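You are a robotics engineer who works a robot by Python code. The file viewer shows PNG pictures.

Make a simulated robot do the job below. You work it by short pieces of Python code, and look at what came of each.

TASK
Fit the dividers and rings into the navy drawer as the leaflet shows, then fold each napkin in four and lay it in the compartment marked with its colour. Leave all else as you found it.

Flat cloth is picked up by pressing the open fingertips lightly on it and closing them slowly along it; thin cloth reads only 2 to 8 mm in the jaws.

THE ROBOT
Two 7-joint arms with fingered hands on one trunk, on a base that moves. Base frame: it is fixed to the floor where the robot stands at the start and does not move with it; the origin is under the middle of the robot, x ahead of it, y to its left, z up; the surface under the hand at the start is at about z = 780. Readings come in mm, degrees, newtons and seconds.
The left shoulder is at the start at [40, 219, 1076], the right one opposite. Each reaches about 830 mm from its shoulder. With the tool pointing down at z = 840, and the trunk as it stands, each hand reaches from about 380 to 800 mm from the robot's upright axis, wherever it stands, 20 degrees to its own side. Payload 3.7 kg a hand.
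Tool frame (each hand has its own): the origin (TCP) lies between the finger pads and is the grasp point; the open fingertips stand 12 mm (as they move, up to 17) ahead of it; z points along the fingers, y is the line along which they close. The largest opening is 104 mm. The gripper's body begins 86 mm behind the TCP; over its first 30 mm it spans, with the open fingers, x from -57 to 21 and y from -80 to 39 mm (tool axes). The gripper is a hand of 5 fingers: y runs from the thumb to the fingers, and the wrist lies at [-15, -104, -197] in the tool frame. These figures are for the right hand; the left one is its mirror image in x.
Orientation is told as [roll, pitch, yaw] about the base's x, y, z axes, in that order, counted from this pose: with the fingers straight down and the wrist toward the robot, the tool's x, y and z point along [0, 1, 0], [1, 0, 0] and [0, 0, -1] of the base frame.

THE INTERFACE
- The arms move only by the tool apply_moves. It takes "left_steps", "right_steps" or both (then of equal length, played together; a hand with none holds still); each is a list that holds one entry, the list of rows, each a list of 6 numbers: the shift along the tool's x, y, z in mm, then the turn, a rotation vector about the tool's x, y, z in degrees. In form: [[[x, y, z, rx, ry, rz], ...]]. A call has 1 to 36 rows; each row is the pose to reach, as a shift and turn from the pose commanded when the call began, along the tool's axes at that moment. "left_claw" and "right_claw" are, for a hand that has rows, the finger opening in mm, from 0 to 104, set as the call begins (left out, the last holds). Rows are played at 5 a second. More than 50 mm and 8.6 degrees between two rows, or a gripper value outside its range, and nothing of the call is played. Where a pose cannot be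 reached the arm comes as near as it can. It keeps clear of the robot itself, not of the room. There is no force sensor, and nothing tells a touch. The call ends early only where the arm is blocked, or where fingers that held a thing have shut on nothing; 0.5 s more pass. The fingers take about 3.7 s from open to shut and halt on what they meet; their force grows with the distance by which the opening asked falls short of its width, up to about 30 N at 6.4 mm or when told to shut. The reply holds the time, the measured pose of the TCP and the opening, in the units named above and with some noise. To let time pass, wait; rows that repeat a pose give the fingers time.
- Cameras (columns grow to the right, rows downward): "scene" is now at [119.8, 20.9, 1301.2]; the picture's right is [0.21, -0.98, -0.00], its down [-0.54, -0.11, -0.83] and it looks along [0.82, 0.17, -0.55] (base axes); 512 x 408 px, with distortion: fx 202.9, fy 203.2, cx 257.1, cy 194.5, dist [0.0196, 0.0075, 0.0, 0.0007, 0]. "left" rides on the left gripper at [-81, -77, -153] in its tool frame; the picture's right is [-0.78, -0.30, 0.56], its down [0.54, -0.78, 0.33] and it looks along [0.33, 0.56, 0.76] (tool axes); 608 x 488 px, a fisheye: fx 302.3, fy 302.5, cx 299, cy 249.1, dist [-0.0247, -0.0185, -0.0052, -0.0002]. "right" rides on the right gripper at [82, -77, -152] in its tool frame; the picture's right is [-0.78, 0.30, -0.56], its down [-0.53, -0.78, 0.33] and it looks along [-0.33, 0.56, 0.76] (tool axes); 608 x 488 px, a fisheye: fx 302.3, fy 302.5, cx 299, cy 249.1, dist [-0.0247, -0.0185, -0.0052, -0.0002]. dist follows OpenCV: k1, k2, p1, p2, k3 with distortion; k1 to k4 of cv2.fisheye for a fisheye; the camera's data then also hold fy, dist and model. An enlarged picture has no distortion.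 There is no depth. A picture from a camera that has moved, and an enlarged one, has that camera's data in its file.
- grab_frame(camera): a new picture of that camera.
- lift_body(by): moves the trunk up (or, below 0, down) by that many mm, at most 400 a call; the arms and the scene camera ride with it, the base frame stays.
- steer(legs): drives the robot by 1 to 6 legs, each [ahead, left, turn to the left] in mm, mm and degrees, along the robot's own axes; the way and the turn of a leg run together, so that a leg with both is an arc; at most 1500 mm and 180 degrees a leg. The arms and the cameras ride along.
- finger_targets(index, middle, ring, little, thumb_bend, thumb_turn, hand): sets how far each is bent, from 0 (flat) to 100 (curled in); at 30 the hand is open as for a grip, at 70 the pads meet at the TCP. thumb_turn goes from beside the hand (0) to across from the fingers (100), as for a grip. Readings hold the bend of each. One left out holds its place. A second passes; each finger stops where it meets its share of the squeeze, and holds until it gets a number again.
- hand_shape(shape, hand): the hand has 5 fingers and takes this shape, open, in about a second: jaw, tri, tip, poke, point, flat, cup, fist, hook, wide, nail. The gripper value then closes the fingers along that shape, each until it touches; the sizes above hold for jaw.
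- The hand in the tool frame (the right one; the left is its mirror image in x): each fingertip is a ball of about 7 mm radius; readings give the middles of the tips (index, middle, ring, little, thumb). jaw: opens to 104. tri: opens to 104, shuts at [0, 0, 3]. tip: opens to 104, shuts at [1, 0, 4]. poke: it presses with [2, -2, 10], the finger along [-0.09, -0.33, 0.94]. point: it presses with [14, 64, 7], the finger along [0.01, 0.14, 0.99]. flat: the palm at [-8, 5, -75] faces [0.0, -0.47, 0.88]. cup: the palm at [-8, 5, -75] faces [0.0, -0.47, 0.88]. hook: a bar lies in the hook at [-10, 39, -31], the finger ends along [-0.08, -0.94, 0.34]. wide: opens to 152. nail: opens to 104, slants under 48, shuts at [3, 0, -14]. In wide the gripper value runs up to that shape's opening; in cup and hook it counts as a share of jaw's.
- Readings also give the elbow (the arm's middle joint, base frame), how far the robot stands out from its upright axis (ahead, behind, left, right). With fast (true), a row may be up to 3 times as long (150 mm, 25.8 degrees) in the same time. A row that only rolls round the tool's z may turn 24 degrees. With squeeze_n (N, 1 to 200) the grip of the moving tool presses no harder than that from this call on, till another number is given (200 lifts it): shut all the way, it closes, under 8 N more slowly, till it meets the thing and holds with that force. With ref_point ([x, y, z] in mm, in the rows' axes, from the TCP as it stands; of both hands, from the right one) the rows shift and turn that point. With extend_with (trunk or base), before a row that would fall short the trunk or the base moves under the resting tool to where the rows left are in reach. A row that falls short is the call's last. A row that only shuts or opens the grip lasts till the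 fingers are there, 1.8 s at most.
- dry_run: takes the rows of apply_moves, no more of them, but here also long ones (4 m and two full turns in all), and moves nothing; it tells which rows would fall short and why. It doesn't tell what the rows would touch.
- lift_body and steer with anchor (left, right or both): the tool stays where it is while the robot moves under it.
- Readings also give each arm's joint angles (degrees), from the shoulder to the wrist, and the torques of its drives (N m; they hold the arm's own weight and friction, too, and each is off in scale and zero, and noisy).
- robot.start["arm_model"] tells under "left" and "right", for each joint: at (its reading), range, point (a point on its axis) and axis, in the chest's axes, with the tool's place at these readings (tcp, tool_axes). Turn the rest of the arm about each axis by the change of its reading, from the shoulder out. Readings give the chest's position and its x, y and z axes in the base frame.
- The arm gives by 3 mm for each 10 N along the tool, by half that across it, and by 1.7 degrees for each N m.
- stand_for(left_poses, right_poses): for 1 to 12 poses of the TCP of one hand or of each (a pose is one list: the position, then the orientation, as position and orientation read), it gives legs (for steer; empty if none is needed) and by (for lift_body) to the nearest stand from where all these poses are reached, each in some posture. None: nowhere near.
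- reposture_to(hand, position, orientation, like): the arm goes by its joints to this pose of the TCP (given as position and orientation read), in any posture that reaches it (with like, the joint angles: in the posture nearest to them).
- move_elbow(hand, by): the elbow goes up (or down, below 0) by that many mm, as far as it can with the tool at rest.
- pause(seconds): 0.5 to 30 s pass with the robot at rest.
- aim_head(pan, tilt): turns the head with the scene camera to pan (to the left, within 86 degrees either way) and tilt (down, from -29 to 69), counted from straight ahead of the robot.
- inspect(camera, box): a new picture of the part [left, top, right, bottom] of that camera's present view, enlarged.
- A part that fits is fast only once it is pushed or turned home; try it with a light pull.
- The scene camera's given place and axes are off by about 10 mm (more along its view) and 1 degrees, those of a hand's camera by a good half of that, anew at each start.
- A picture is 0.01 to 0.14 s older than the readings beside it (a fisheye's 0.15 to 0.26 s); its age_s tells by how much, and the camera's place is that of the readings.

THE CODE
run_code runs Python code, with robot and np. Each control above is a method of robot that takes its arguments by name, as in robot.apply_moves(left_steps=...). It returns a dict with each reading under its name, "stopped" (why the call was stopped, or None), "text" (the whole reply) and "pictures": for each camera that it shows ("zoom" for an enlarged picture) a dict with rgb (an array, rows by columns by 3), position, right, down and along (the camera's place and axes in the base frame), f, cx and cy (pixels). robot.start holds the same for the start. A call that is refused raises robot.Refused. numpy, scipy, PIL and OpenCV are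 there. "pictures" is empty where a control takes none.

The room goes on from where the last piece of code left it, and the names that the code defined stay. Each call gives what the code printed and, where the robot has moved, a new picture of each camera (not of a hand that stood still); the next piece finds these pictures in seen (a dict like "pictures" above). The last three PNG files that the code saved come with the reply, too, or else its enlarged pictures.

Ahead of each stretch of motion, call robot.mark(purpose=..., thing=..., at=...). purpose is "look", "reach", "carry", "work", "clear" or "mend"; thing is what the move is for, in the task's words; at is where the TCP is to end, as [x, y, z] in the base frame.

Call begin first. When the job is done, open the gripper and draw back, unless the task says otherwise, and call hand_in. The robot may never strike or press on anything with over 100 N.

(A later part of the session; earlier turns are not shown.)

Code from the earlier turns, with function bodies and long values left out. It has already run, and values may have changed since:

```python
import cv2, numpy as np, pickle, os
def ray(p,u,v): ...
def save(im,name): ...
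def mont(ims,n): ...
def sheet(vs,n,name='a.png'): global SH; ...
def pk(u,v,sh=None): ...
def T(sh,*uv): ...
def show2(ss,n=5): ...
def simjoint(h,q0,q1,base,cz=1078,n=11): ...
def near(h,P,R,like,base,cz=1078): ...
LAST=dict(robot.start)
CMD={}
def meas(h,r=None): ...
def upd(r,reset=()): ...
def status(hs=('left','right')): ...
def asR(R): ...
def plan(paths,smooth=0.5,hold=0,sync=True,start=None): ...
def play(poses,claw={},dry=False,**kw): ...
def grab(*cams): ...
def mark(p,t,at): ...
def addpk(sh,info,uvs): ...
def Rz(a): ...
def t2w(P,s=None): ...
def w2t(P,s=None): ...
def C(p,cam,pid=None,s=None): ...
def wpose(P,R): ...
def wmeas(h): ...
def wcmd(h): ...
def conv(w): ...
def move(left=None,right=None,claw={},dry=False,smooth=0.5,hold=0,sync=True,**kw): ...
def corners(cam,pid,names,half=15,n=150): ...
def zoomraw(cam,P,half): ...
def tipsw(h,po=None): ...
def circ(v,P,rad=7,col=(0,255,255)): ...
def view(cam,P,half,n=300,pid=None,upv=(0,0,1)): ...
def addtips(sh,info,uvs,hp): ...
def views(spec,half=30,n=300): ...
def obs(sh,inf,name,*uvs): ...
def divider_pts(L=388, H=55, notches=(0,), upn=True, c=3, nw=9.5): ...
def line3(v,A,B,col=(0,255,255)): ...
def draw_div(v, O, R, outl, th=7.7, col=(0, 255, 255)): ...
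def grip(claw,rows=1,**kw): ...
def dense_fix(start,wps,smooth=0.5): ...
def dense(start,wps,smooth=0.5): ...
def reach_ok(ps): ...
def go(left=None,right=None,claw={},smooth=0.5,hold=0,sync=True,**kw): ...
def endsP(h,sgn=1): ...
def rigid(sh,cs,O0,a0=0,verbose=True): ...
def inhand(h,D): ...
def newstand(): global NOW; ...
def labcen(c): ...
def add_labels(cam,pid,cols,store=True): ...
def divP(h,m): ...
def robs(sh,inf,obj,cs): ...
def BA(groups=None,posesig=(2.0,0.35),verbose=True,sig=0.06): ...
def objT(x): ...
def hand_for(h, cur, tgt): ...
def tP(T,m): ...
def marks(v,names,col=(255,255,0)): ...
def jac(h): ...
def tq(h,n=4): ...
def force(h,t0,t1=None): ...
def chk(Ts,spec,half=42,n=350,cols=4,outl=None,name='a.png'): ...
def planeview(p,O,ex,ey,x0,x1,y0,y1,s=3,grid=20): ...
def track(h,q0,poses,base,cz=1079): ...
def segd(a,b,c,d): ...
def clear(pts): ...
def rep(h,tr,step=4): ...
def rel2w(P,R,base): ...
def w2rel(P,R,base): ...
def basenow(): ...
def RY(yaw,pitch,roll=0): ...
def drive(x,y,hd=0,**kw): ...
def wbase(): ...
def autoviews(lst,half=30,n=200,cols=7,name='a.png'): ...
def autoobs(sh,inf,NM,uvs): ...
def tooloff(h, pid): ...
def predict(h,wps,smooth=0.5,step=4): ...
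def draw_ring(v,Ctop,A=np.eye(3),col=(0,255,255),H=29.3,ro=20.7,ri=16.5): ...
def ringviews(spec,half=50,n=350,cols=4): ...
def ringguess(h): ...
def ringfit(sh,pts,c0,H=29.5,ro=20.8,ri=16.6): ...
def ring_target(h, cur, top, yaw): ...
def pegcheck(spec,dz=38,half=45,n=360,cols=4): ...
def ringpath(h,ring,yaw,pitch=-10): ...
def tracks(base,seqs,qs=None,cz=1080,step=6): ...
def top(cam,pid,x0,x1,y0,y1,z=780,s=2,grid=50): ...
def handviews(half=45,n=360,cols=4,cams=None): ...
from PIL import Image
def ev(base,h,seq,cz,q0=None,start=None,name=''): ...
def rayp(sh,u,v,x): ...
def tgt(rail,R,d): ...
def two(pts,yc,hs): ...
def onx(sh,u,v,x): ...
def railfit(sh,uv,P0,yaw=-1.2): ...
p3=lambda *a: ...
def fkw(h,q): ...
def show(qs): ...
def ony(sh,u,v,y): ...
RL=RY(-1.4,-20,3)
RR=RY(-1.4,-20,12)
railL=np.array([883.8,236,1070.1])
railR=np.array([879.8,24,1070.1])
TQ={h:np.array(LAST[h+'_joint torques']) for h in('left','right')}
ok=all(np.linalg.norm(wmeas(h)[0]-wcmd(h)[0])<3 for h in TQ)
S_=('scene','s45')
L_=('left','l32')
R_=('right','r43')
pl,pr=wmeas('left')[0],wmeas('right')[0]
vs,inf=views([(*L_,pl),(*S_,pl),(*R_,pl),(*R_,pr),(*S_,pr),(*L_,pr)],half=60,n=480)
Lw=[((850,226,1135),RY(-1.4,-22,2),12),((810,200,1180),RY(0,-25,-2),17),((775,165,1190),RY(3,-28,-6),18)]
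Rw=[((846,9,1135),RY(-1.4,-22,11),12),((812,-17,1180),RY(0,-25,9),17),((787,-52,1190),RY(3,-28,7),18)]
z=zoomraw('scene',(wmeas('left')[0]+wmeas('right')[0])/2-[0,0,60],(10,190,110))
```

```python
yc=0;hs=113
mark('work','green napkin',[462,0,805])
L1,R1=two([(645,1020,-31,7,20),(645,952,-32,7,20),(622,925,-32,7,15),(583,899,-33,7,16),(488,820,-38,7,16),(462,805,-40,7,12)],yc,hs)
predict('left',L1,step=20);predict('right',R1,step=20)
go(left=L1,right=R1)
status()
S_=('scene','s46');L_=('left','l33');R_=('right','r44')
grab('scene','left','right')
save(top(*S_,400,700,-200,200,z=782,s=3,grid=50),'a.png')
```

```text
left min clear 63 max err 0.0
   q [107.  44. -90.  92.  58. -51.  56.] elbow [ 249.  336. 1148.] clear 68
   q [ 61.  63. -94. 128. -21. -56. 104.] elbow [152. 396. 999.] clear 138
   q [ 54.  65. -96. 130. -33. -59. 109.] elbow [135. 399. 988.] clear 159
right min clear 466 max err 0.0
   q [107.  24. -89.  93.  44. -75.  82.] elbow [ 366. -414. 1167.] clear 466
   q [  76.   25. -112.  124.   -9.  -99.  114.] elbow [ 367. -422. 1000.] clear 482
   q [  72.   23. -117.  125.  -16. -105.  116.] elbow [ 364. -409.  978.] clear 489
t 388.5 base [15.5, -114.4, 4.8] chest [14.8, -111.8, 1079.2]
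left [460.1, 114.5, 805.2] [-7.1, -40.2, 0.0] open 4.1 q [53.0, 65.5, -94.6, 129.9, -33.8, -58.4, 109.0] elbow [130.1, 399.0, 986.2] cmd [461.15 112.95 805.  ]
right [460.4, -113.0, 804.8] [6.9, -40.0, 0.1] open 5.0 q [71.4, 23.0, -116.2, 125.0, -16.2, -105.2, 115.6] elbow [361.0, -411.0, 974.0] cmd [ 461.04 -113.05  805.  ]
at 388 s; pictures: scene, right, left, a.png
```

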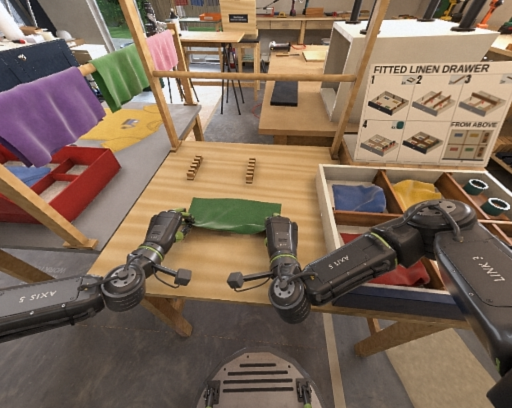

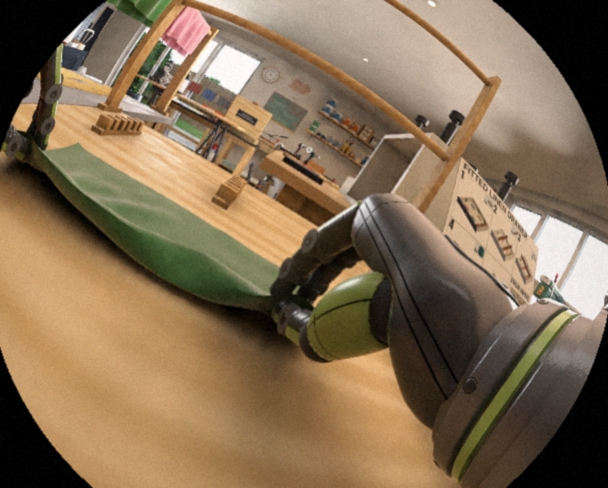

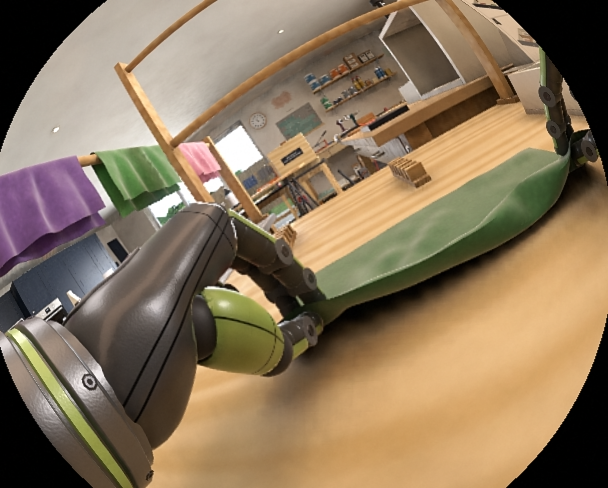

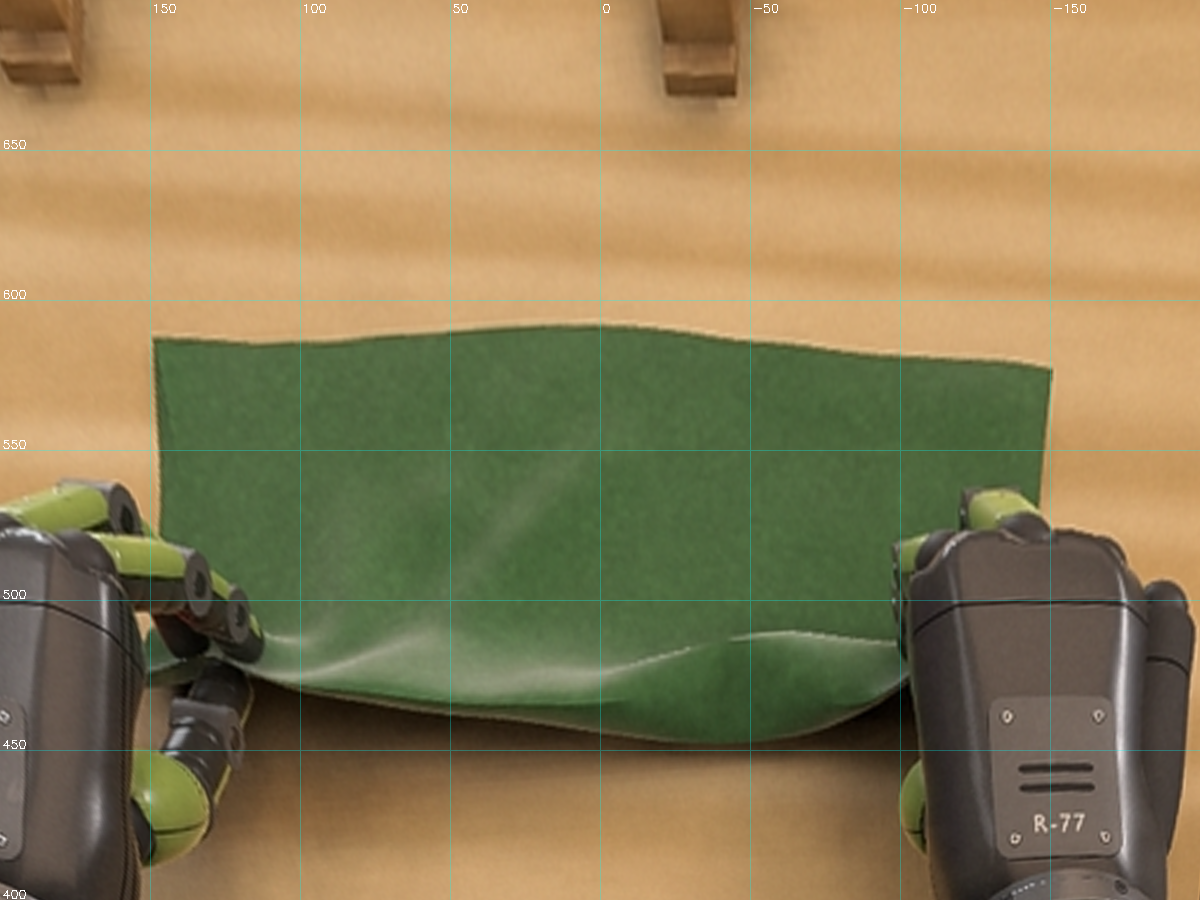

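```python
PL,RLc=wcmd('left');PR,RRc=wcmd('right')
Lw=[(PL,RLc,-3),(PL-45*RLc[:,2],RLc,12),((455,190,920),RY(-10,-30,-7),20)]
Rw=[(PR,RRc,-3),(PR-45*RRc[:,2],RRc,12),((455,-105,885),RY(15,-26,5),20)]
mark('clear','green napkin',[455,-105,885])
go(left=Lw,right=Rw,claw={'left':26,'right':26},sync=False)
status()
S_=('scene','s47');L_=('left','l34');R_=('right','r45')
grab('scene','left','right')
save(mont([top(*S_,400,660,-200,200,z=782,s=2.5,grid=50),top(*L_,400,660,-200,200,z=782,s=2.5,grid=50)],1),'a.png')
Rw2=[((500,-45,890),RY(60,-6,0),25,8),((510,0,835),RY(89,0),20,8),((510,0,790),RY(89,0),20,8)]
predict('right',Rw2,step=1)
```

```text
t 392.8 base [15.5, -114.4, 4.8] chest [15.0, -111.5, 1080.3]
left [453.3, 191.6, 920.7] [-6.7, -30.2, -10.0] open 25.9 q [74.7, 88.6, -84.6, 131.9, 30.3, -27.0, 65.0] elbow [36.0, 427.0, 1073.0] cmd [454.19 189.96 920.  ]
right [453.8, -104.0, 885.2] [4.9, -26.2, 14.8] open 27.9 q [86.4, 33.4, -102.5, 135.7, 13.7, -85.7, 101.6] elbow [360.0, -461.9, 1057.0] cmd [ 454.04 -105.04  885.  ]
right min clear 423 max err 0.0
   q [  87.   34. -102.  135.   15.  -83.  100.] elbow [ 358. -466. 1062.] clear 512
   q [  90.   36. -102.  133.   20.  -74.   94.] elbow [ 355. -472. 1074.] clear 511
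   q [  93.   36. -102.  128.   27.  -64.   86.] elbow [ 354. -475. 1088.] clear 509
   q [  96.   36. -104.  123.   36.  -54.   77.] elbow [ 354. -472. 1104.] clear 505
   q [ 100.   34. -106.  117.   47.  -45.   65.] elbow [ 356. -463. 1122.] clear 499
   q [ 105.   31. -110.  111.   62.  -37.   50.] elbow [ 359. -448. 1143.] clear 491
   q [ 107.   27. -113.  103.   80.  -32.   30.] elbow [ 363. -428. 1157.] clear 481
   q [ 105.   24. -112.   97.   94.  -32.   11.] elbow [ 371. -413. 1147.] clear 469
   q [ 100.   21. -108.   90.  103.  -36.   -6.] elbow [ 379. -398. 1124.] clear 454
   q [  95.   18. -105.   83.  110.  -41.  -22.] elbow [ 386. -379. 1101.] clear 437
   q [  92.   15. -103.   77.  113.  -45.  -31.] elbow [ 389. -362. 1083.] clear 424
   q [  89.   14. -103.   76.  112.  -44.  -33.] elbow [ 389. -358. 1071.] clear 423
   q [  88.   14. -104.   75.  112.  -43.  -34.] elbow [ 389. -356. 1062.] clear 424
   q [  87.   14. -104.   75.  112.  -43.  -34.] elbow [ 389. -356. 1060.] clear 424
   q [  87.   14. -104.   75.  112.  -43.  -34.] elbow [ 389. -356. 1060.] clear 424
at 393 s; pictures: scene, right, left, a.png
```

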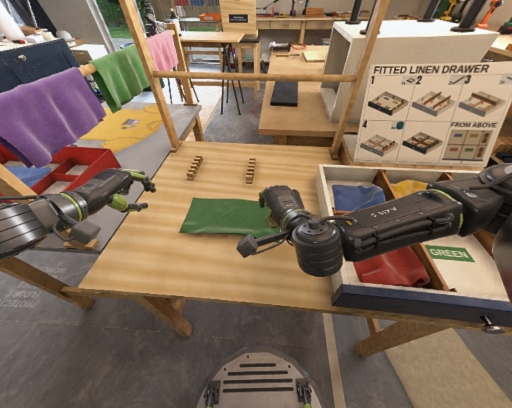

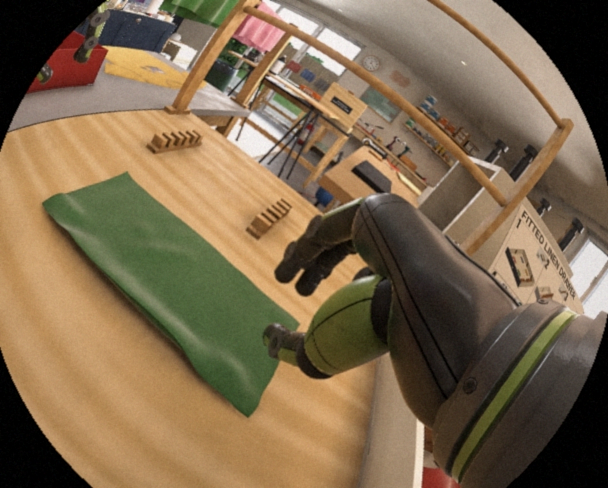

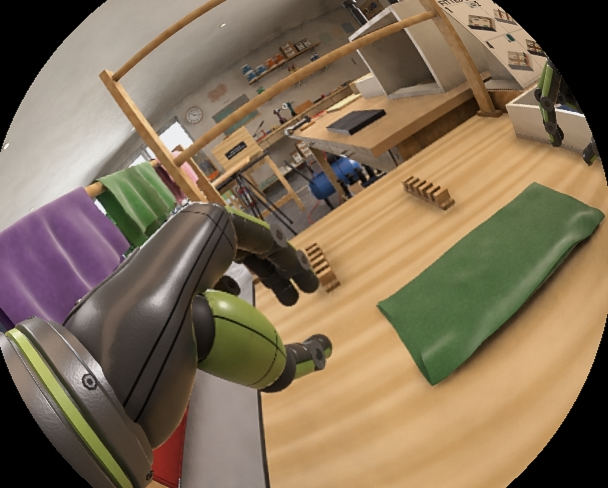

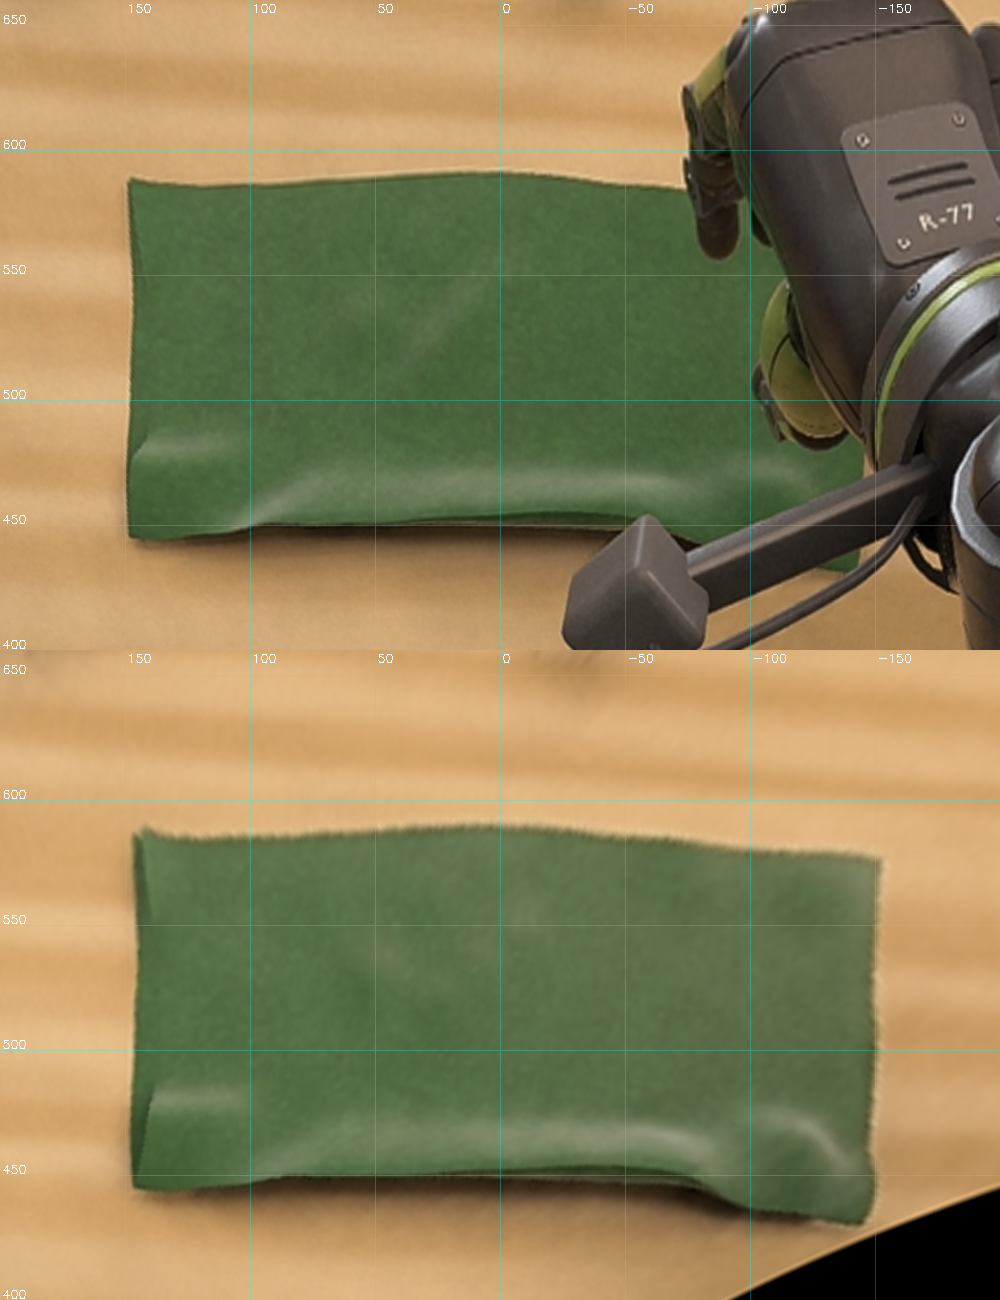

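```python
R90=RY(88,0);p=np.array([511,0.])
mark('reach','green napkin',[*p,790])
go(right=[((500,-45,890),RY(60,-5,0),25,8),((*p,838),R90,20,8),((*p,805),R90,12),((*p,805),R90,-1)],claw={'right':76})
TQ={'right':np.array(LAST['right_joint torques'])}
go(right=[((*p,789.3),R90,5)])
f=force('right',TQ['right']);print(np.round(f,1),wmeas('right')[0]);print(tipsw('right'))
if 4<f[2]<18:
    mark('work','green napkin',[*p,790])
    grip({'right':0},rows=8,squeeze_n=14)
status();print(tipsw('right'))
S_=('scene','s48');R_=('right','r46')
SHg,INF=handviews(half=130,n=620,cols=3,cams=[(*R_,wmeas('right')[0]),(*S_,wmeas('right')[0]),(*L_,wmeas('right')[0])])
save(top(*S_,400,660,-200,200,z=782,s=3,grid=50),'b.png')
```

```text
[-0.  -0.6  7.1] [511.     1.57 793.1 ]
[[504.14  47.3  788.89]
 [521.07  45.62 791.28]
 [535.42  -6.2  849.7 ]
 [547.17  -9.5  855.34]
 [508.3  -44.34 790.25]]
t 402.0 base [15.5, -114.4, 4.8] chest [14.5, -111.4, 1079.2]
left [452.9, 191.7, 920.1] [-6.7, -30.2, -9.9] open 25.9 q [74.8, 88.7, -84.5, 132.0, 30.5, -27.1, 64.9] elbow [35.9, 426.9, 1071.9] cmd [454.19 189.96 920.  ]
right [510.0, 2.4, 793.0] [-0.3, -0.1, 87.7] open 6.5 q [86.6, 13.9, -101.7, 75.4, 108.0, -43.2, -30.6] elbow [388.1, -357.9, 1054.0] cmd [510.09  -0.07 789.3 ]
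[[503.25  10.99 789.97]
 [519.78   3.73 789.45]
 [534.78  -2.39 859.52]
 [547.22  -3.5  864.08]
 [507.81  -7.71 791.67]]
at 402 s; pictures: scene, right, a.png, b.png
```

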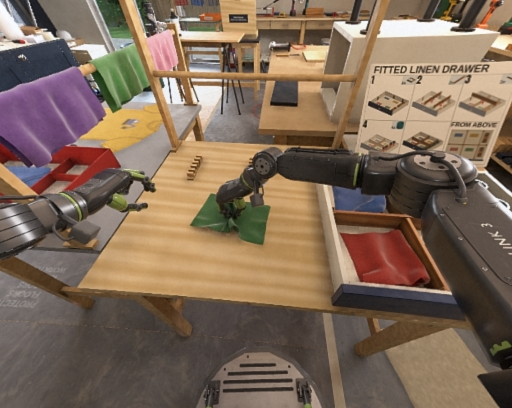

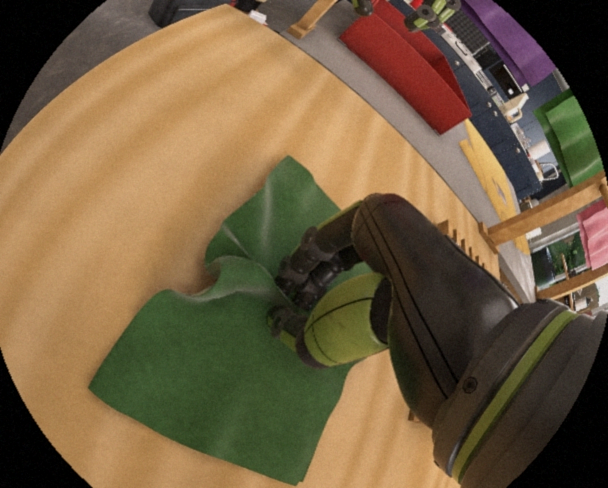

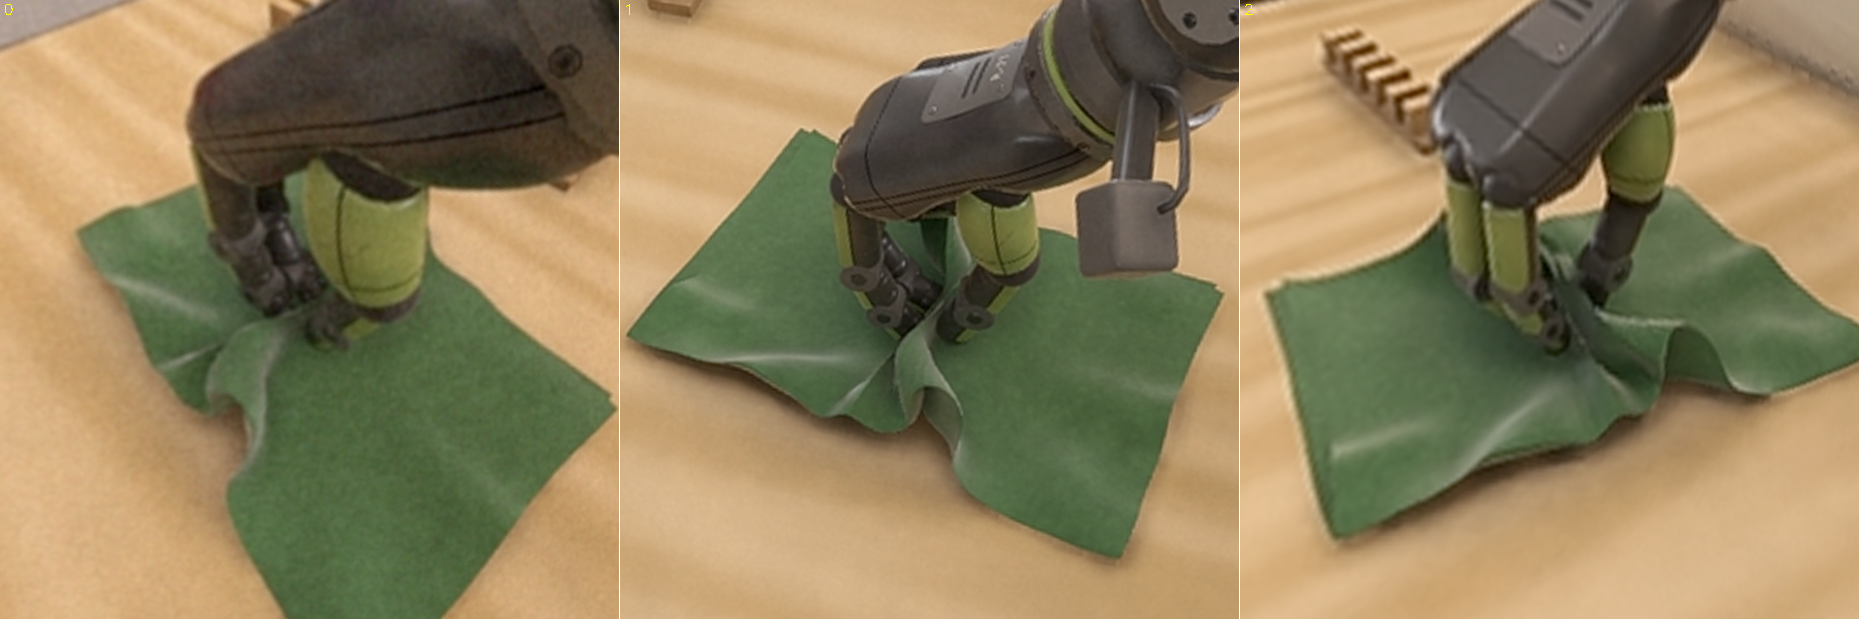

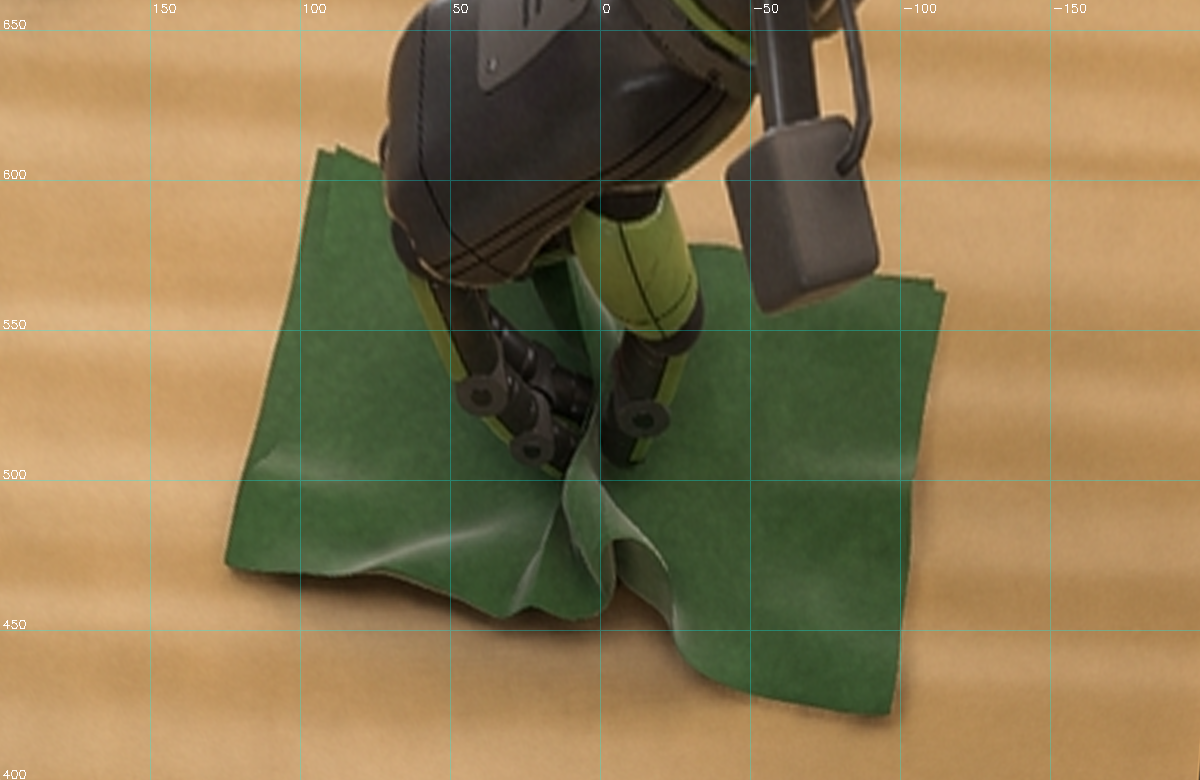

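```python
w=[((511,0,830),R90,10),((508,-8,930),R90,18),((480,-110,1005),R90,28),((410,-330,1005),R90,32),((400,-405,990),R90,15)]
ok=True
for yw in (70,90,110):
    w2=[((400,-420,955),RY(yw,0),10,6),((400,-470,945),None,15),((400,-530,920),None,15),((400,-585,880),None,15),((400,-610,850),None,12),((400,-622,830),RY(yw,-4),10)]
    ev(basenow(),'right',conv(w+w2),LAST['chest position'][2],start=CMD['right'],name=str(yw))
mark('carry','green napkin',[400,-405,990])
go(right=w)
upd(robot.aim_head(pan=-40,tilt=50))
status();print(tipsw('right'))
S_=('scene','s49');R_=('right','r47')
P=wmeas('right')[0]-[0,0,70]
SHg,INF=handviews(half=120,n=760,cols=2,cams=[(*R_,P),(*S_,P)])
```

```text
70        r err   0.0 margin   29(j5) clear  423 q [  96   93 -107   73  135  -79  -93] el [ 100 -643 1072]
90        r err   0.0 margin   22(j6) clear  423 q [  91   85 -103   64  134  -93 -110] el [ 145 -636 1074]
110       r err   0.0 margin   11(j6) clear  423 q [  88   78 -101   56  129 -104 -126] el [ 184 -624 1071]
t 410.1 base [15.5, -114.4, 4.8] chest [14.7, -112.4, 1079.9]
left [453.0, 190.7, 920.2] [-6.7, -30.2, -10.0] open 25.9 q [74.7, 88.6, -84.6, 131.9, 30.1, -27.1, 65.2] elbow [35.9, 426.8, 1073.1] cmd [454.19 189.96 920.  ]
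right [398.4, -404.7, 990.9] [-0.2, 0.1, 87.8] open 0.0 q [105.4, 82.3, -86.3, 106.7, 128.0, -86.0, -53.7] elbow [157.9, -633.1, 1095.9] cmd [ 398.89 -405.02  990.  ]
[[ 391.   -397.16  987.36]
 [ 408.23 -404.62  985.93]
 [ 423.52 -409.28 1057.39]
 [ 435.97 -410.35 1061.94]
 [ 395.55 -414.35  987.8 ]]
at 410 s; pictures: scene, right, a.png
```

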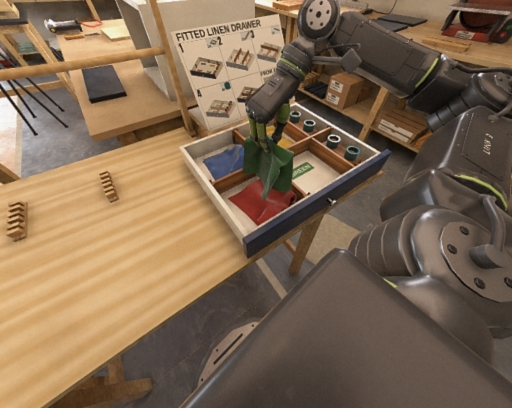

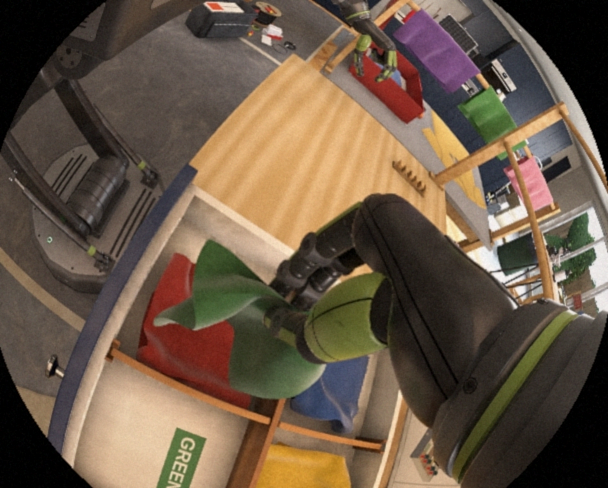

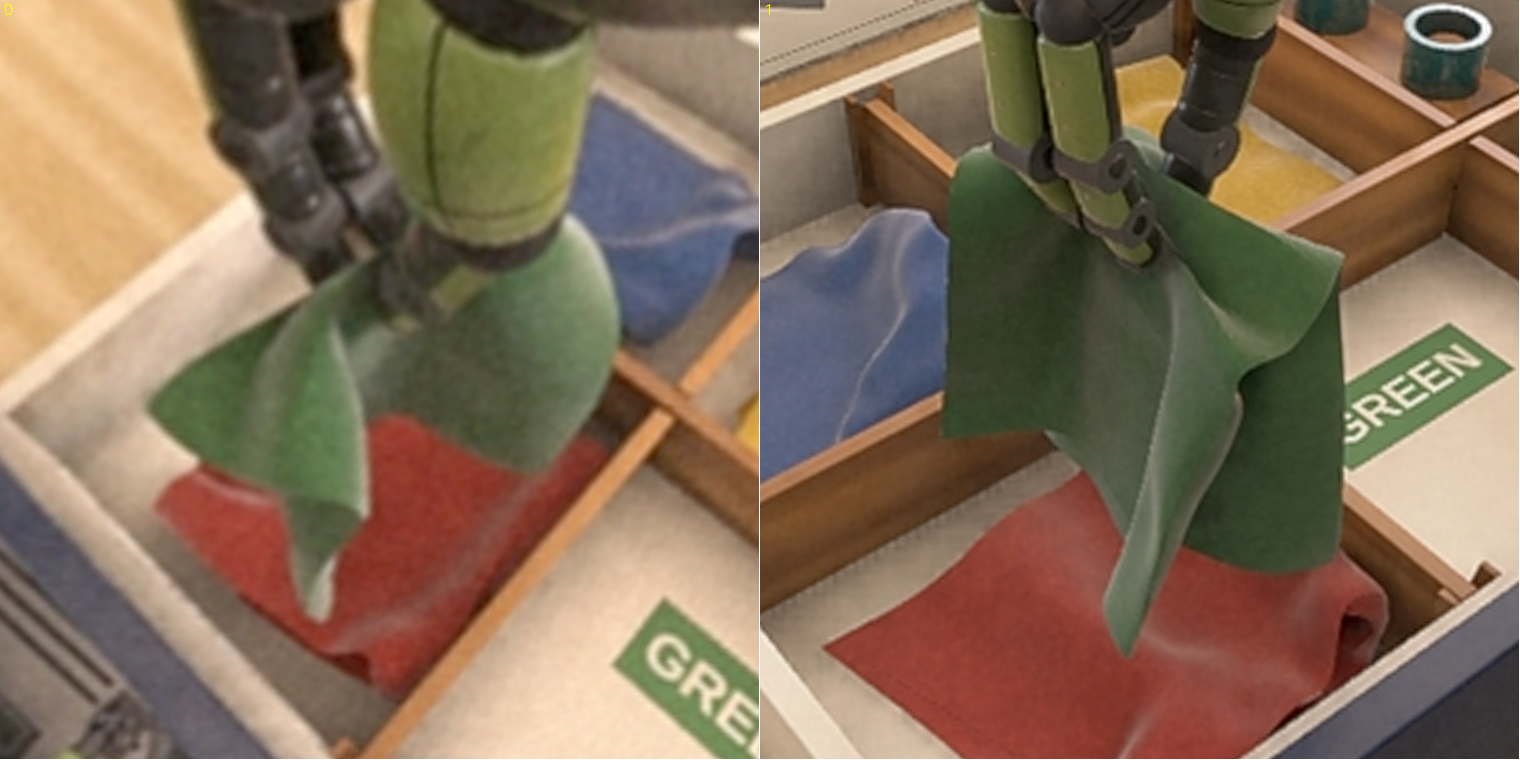

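```python
for nm,*uv in (('top crease corner',(148,410),(1128,657)),('spine near end',(368,517),(1342,255)),('bottom crease',(325,620),(1335,565)),('spine far',(575,215),(975,150)),('bottom free',(540,472),(1048,432))):
    print(nm,T(SHg,*uv))
def onz(sh,u,v,z):
    o,d=ray(*pk(u,v,sh));return o+d*(z-o[2])/d[2]
print('top free',onz(SHg,943,436,865),'bottom free',onz(SHg,540,472,862),'bottom mid hem',onz(SHg,385,415,872))
print(wmeas('right')[0])
```

```text
top crease corner (array([ 341.63, -345.89,  890.91]), [5.7, 5.7])
spine near end (array([ 353.66, -442.92,  979.69]), [0.9, 0.9])
bottom crease (array([ 337.69, -434.87,  865.31]), [1.0, 1.0])
spine far (array([ 486.05, -414.48,  947.49]), [11.4, 11.4])
bottom free (array([ 472.88, -441.46,  805.61]), [20.3, 20.3])
top free [ 467.56 -370.8   865.  ] bottom free [ 432.16 -456.5   862.  ] bottom mid hem [ 407.09 -400.36  872.  ]
[ 399.51 -404.68  990.9 ]
at 410 s; pictures: none, as the robot has not moved
```

```python
Rg=RY(96,0)
mark('carry','green napkin',[398,-615,838])
go(right=[((398,-415,955),Rg,11,5),((398,-465,948),Rg,13),((398,-525,922),Rg,13)])
S_=('scene','s50');R_=('right','r48')
P=wmeas('right')[0]-[0,-25,55]
SHg,INF=handviews(half=120,n=760,cols=2,cams=[(*R_,P),(*S_,P)])
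status()
```

```text
t 413.2 base [15.5, -114.4, 4.8] chest [14.7, -112.5, 1079.9]
left [453.0, 190.6, 920.3] [-6.7, -30.2, -10.0] open 25.9 q [74.7, 88.6, -84.6, 131.9, 30.1, -27.1, 65.2] elbow [35.9, 426.8, 1073.1] cmd [454.19 189.96 920.  ]
right [395.6, -525.1, 922.1] [0.1, 0.0, 96.1] open 0.0 q [95.4, 87.8, -88.3, 89.4, 127.3, -95.6, -85.4] elbow [130.9, -639.9, 1081.8] cmd [ 396.83 -525.02  922.  ]
at 413 s; pictures: scene, right, a.png
```

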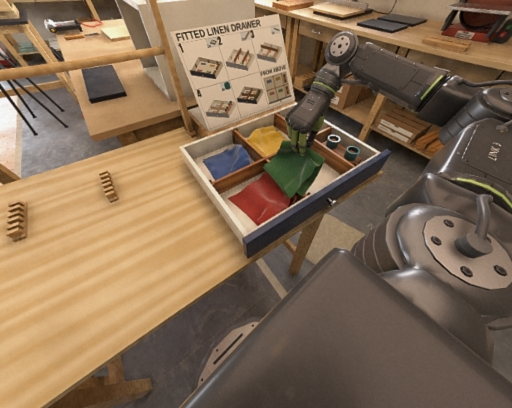

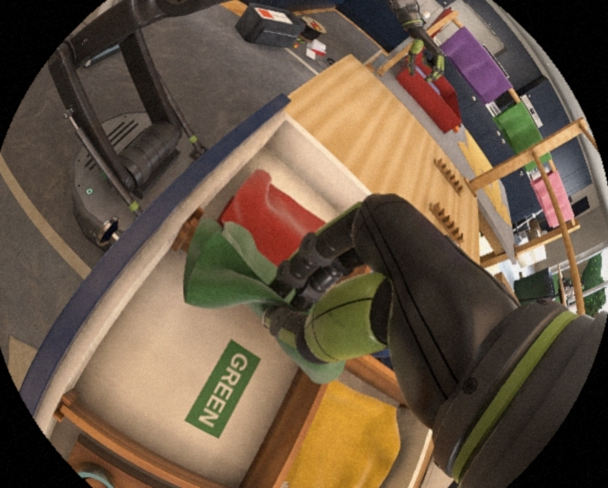

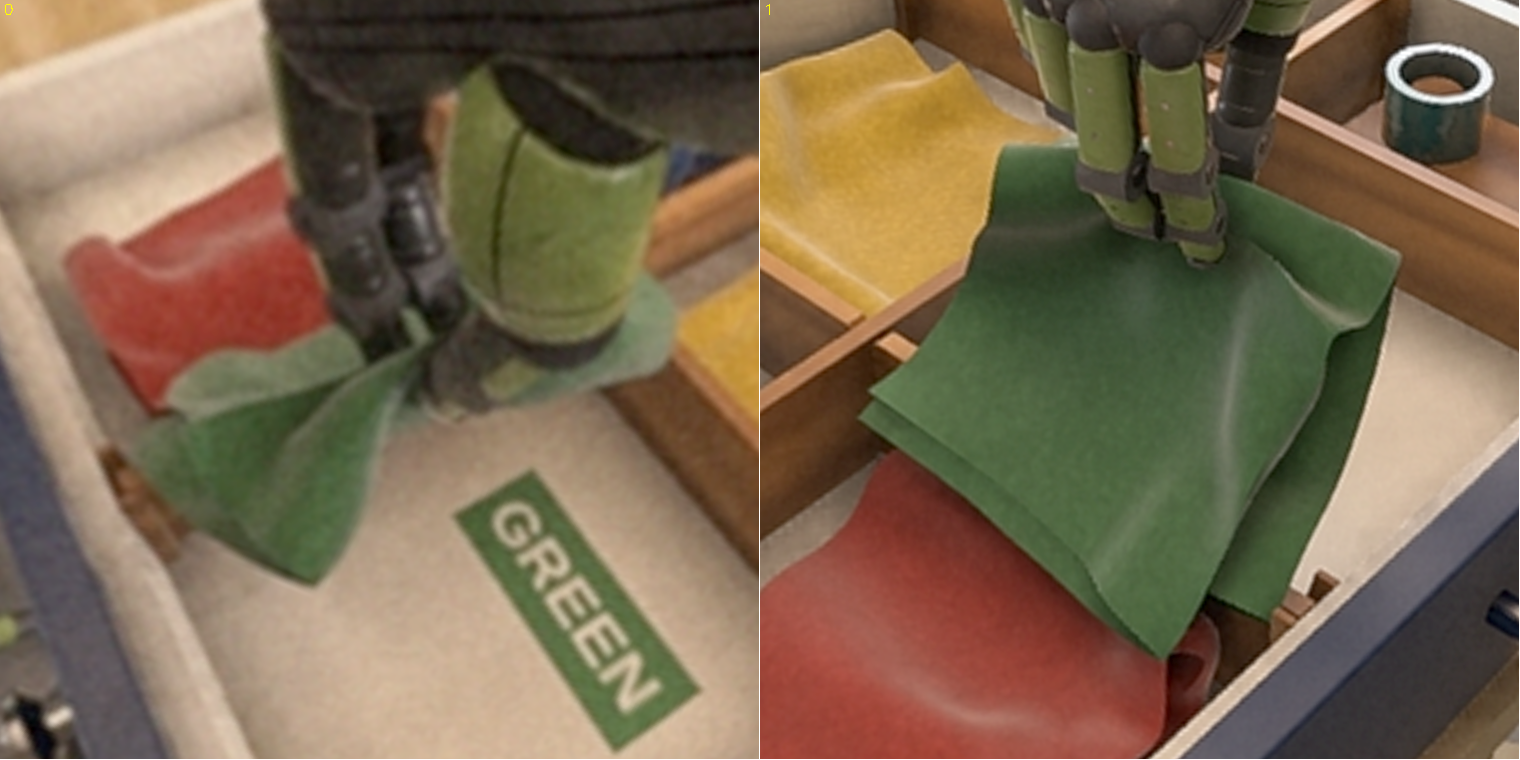

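```python
for nm,*uv in (('top crease corner',(165,400),(1162,657)),('spine near end',(318,585),(1398,252)),('bottom crease',(127,450),(1270,618)),('spine far',(660,285),(1002,146))):
    print(nm,T(SHg,*uv))
print('top free',onz(SHg,869,390,838),onz(SHg,859,417,834))
```

```text
top crease corner (array([ 338.61, -444.62,  827.26]), [1.5, 1.5])
spine near end (array([ 344.16, -559.17,  910.48]), [0.1, 0.1])
bottom crease (array([ 317.85, -466.51,  842.71]), [0.4, 0.4])
spine far (array([ 478.9 , -529.68,  898.45]), [4.7, 4.7])
top free [ 483.27 -460.86  838.  ] [ 479.54 -452.25  834.  ]
at 413 s; pictures: none, as the robot has not moved
```

```python
go(right=[((398,-582,880),RY(90,0),14),((398,-606,850),RY(86,0),11),((398,-619,832),RY(85,-3),7)])
status()
S_=('scene','s51');R_=('right','r49')
P=np.array([400,-580,815.])
SHg,INF=handviews(half=125,n=760,cols=2,cams=[(*R_,P),(*S_,P)])
save(top(*R_,280,520,-700,-460,z=790,s=3,grid=20),'b.png')
```

```text
t 416.4 base [15.5, -114.4, 4.8] chest [14.7, -112.7, 1079.9]
left [453.0, 190.5, 920.3] [-6.6, -30.2, -10.0] open 25.9 q [74.7, 88.6, -84.6, 131.9, 30.1, -27.1, 65.2] elbow [35.9, 426.8, 1073.1] cmd [454.19 189.96 920.  ]
right [396.2, -618.9, 832.2] [-0.2, -2.9, 85.0] open 0.0 q [84.0, 88.5, -95.0, 69.2, 133.1, -88.2, -104.3] elbow [127.0, -639.9, 1073.1] cmd [ 396.79 -619.02  832.  ]
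at 416 s; pictures: scene, right, a.png, b.png
```

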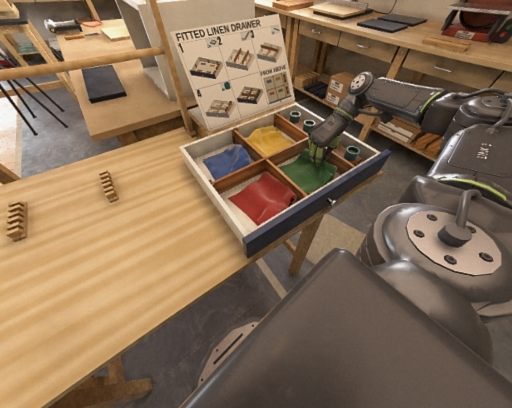

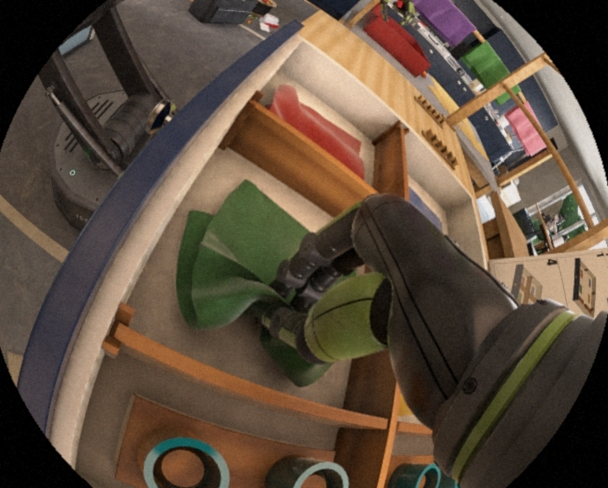

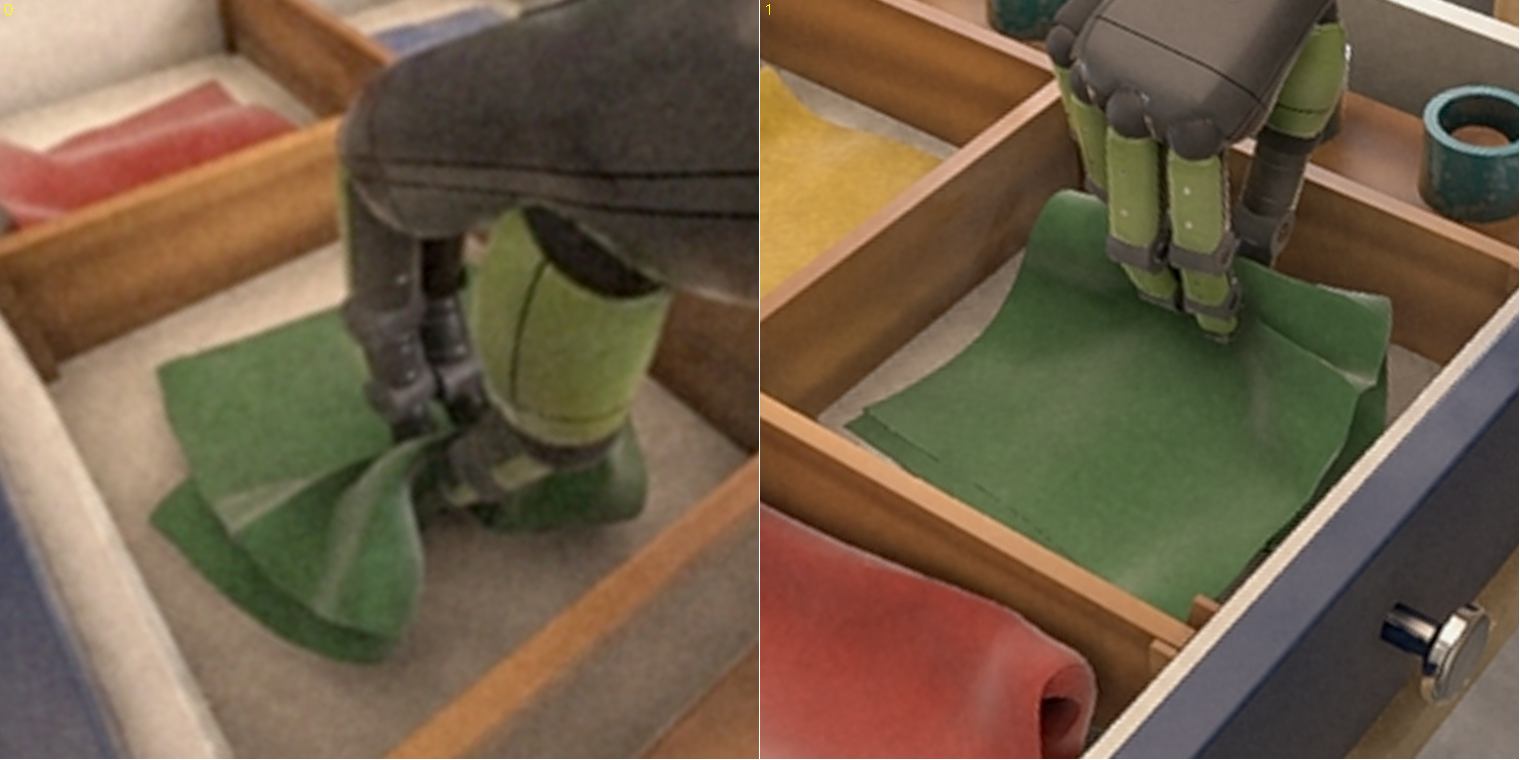

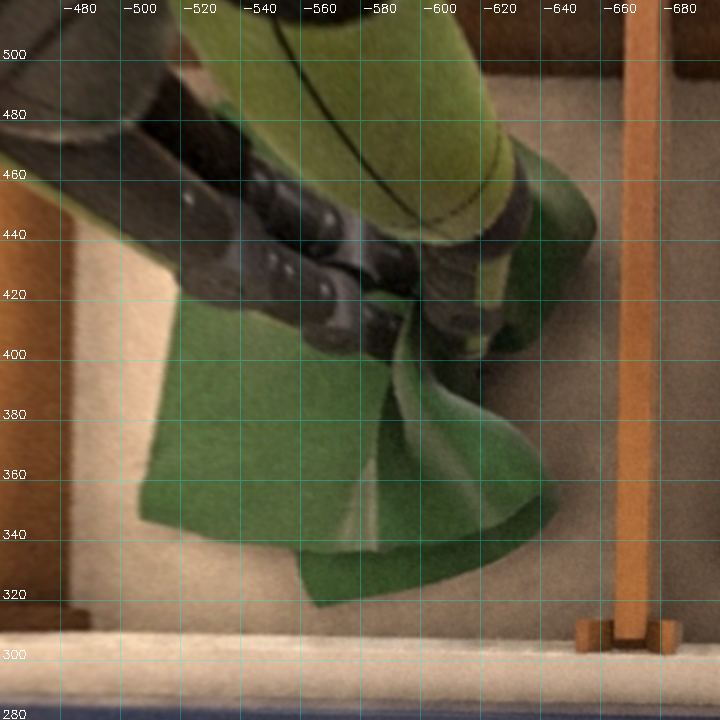

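```python
mark('mend','green napkin',[396,-560,840])
Rg=RY(88,0)
go(right=[((398,-595,875),Rg,14),((398,-545,955),Rg,20),((397,-490,998),Rg,20),((396,-425,995),Rg,20),((396,-418,958),Rg,14),((396,-465,946),Rg,13),((396,-512,916),RY(84,0),13),((396,-541,890),RY(82,0),11),((396,-556,862),RY(80,0),10),((396,-563,842),RY(80,-2),8)])
status()
S_=('scene','s52');R_=('right','r50')
P=np.array([400,-530,830.])
SHg,INF=handviews(half=125,n=760,cols=2,cams=[(*R_,P),(*S_,P)])
```

```text
t 425.0 base [15.5, -114.4, 4.8] chest [14.6, -112.6, 1079.9]
left [452.9, 190.6, 920.3] [-6.6, -30.2, -10.0] open 25.9 q [74.7, 88.6, -84.6, 131.9, 30.1, -27.1, 65.2] elbow [35.9, 426.8, 1073.1] cmd [454.19 189.96 920.  ]
right [393.9, -562.7, 842.2] [0.2, -2.0, 79.8] open 0.0 q [77.3, 93.4, -86.3, 86.5, 130.8, -78.1, -89.3] elbow [100.9, -643.9, 1079.2] cmd [ 394.81 -563.01  842.  ]
at 428 s; pictures: scene, right, a.png
```

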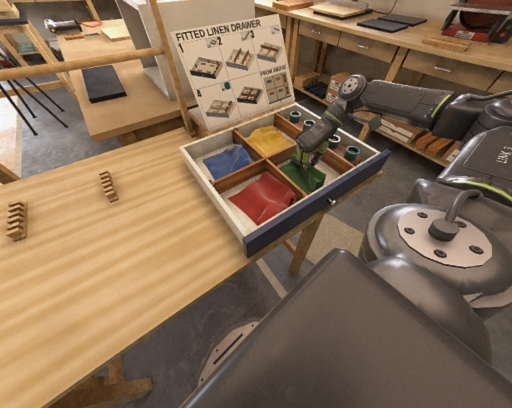

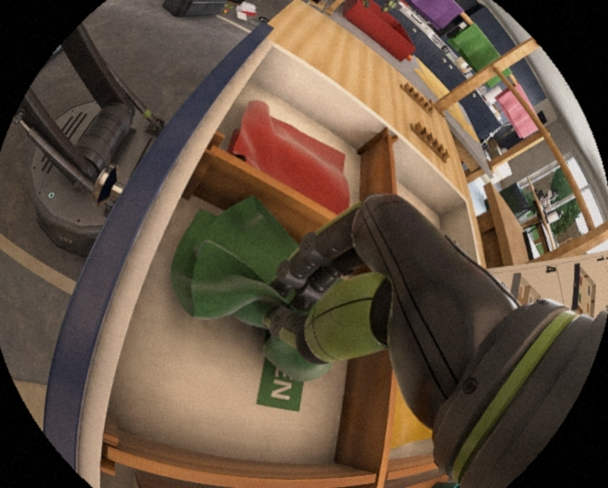

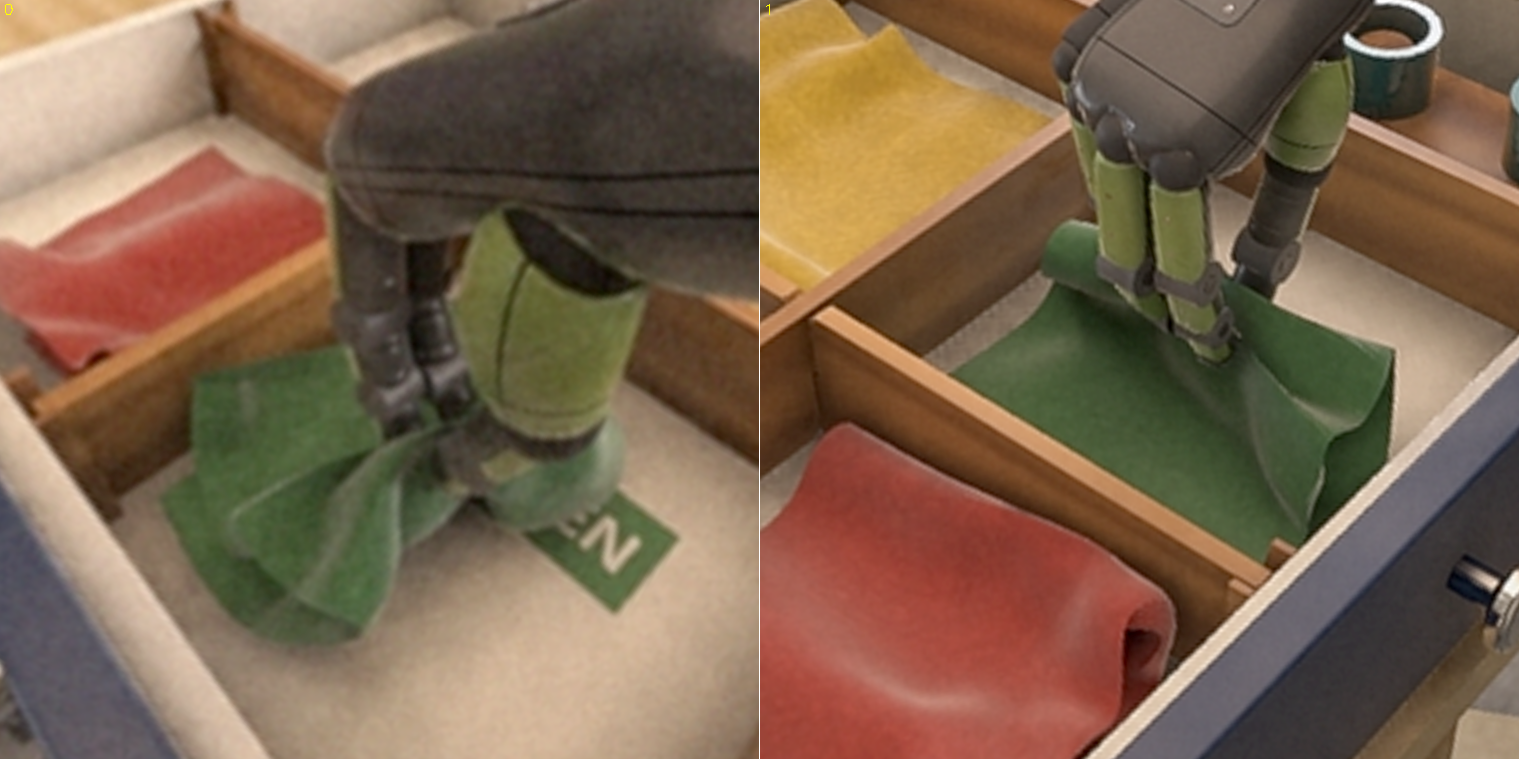

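```python
mark('carry','green napkin',[397,-621,829])
go(right=[((396,-590,832),RY(82,-3),8),((397,-621,829),RY(85,-4),8)])
status()
S_=('scene','s53');R_=('right','r51')
P=np.array([400,-580,815.])
SHg,INF=handviews(half=125,n=760,cols=2,cams=[(*R_,P),(*S_,P)])
save(top(*R_,280,520,-700,-460,z=790,s=3,grid=20),'b.png')
```

```text
t 431.0 base [15.5, -114.4, 4.8] chest [14.6, -112.7, 1079.9]
left [452.9, 190.4, 920.4] [-6.6, -30.2, -10.0] open 25.9 q [74.7, 88.6, -84.6, 131.9, 30.1, -27.1, 65.2] elbow [35.9, 426.8, 1073.1] cmd [454.19 189.96 920.  ]
right [395.0, -620.5, 829.1] [-0.2, -3.9, 84.8] open 0.0 q [75.1, 88.4, -86.8, 68.0, 134.1, -88.5, -105.4] elbow [128.1, -639.8, 1071.9] cmd [ 395.79 -621.01  829.  ]
at 431 s; pictures: scene, right, a.png, b.png
```

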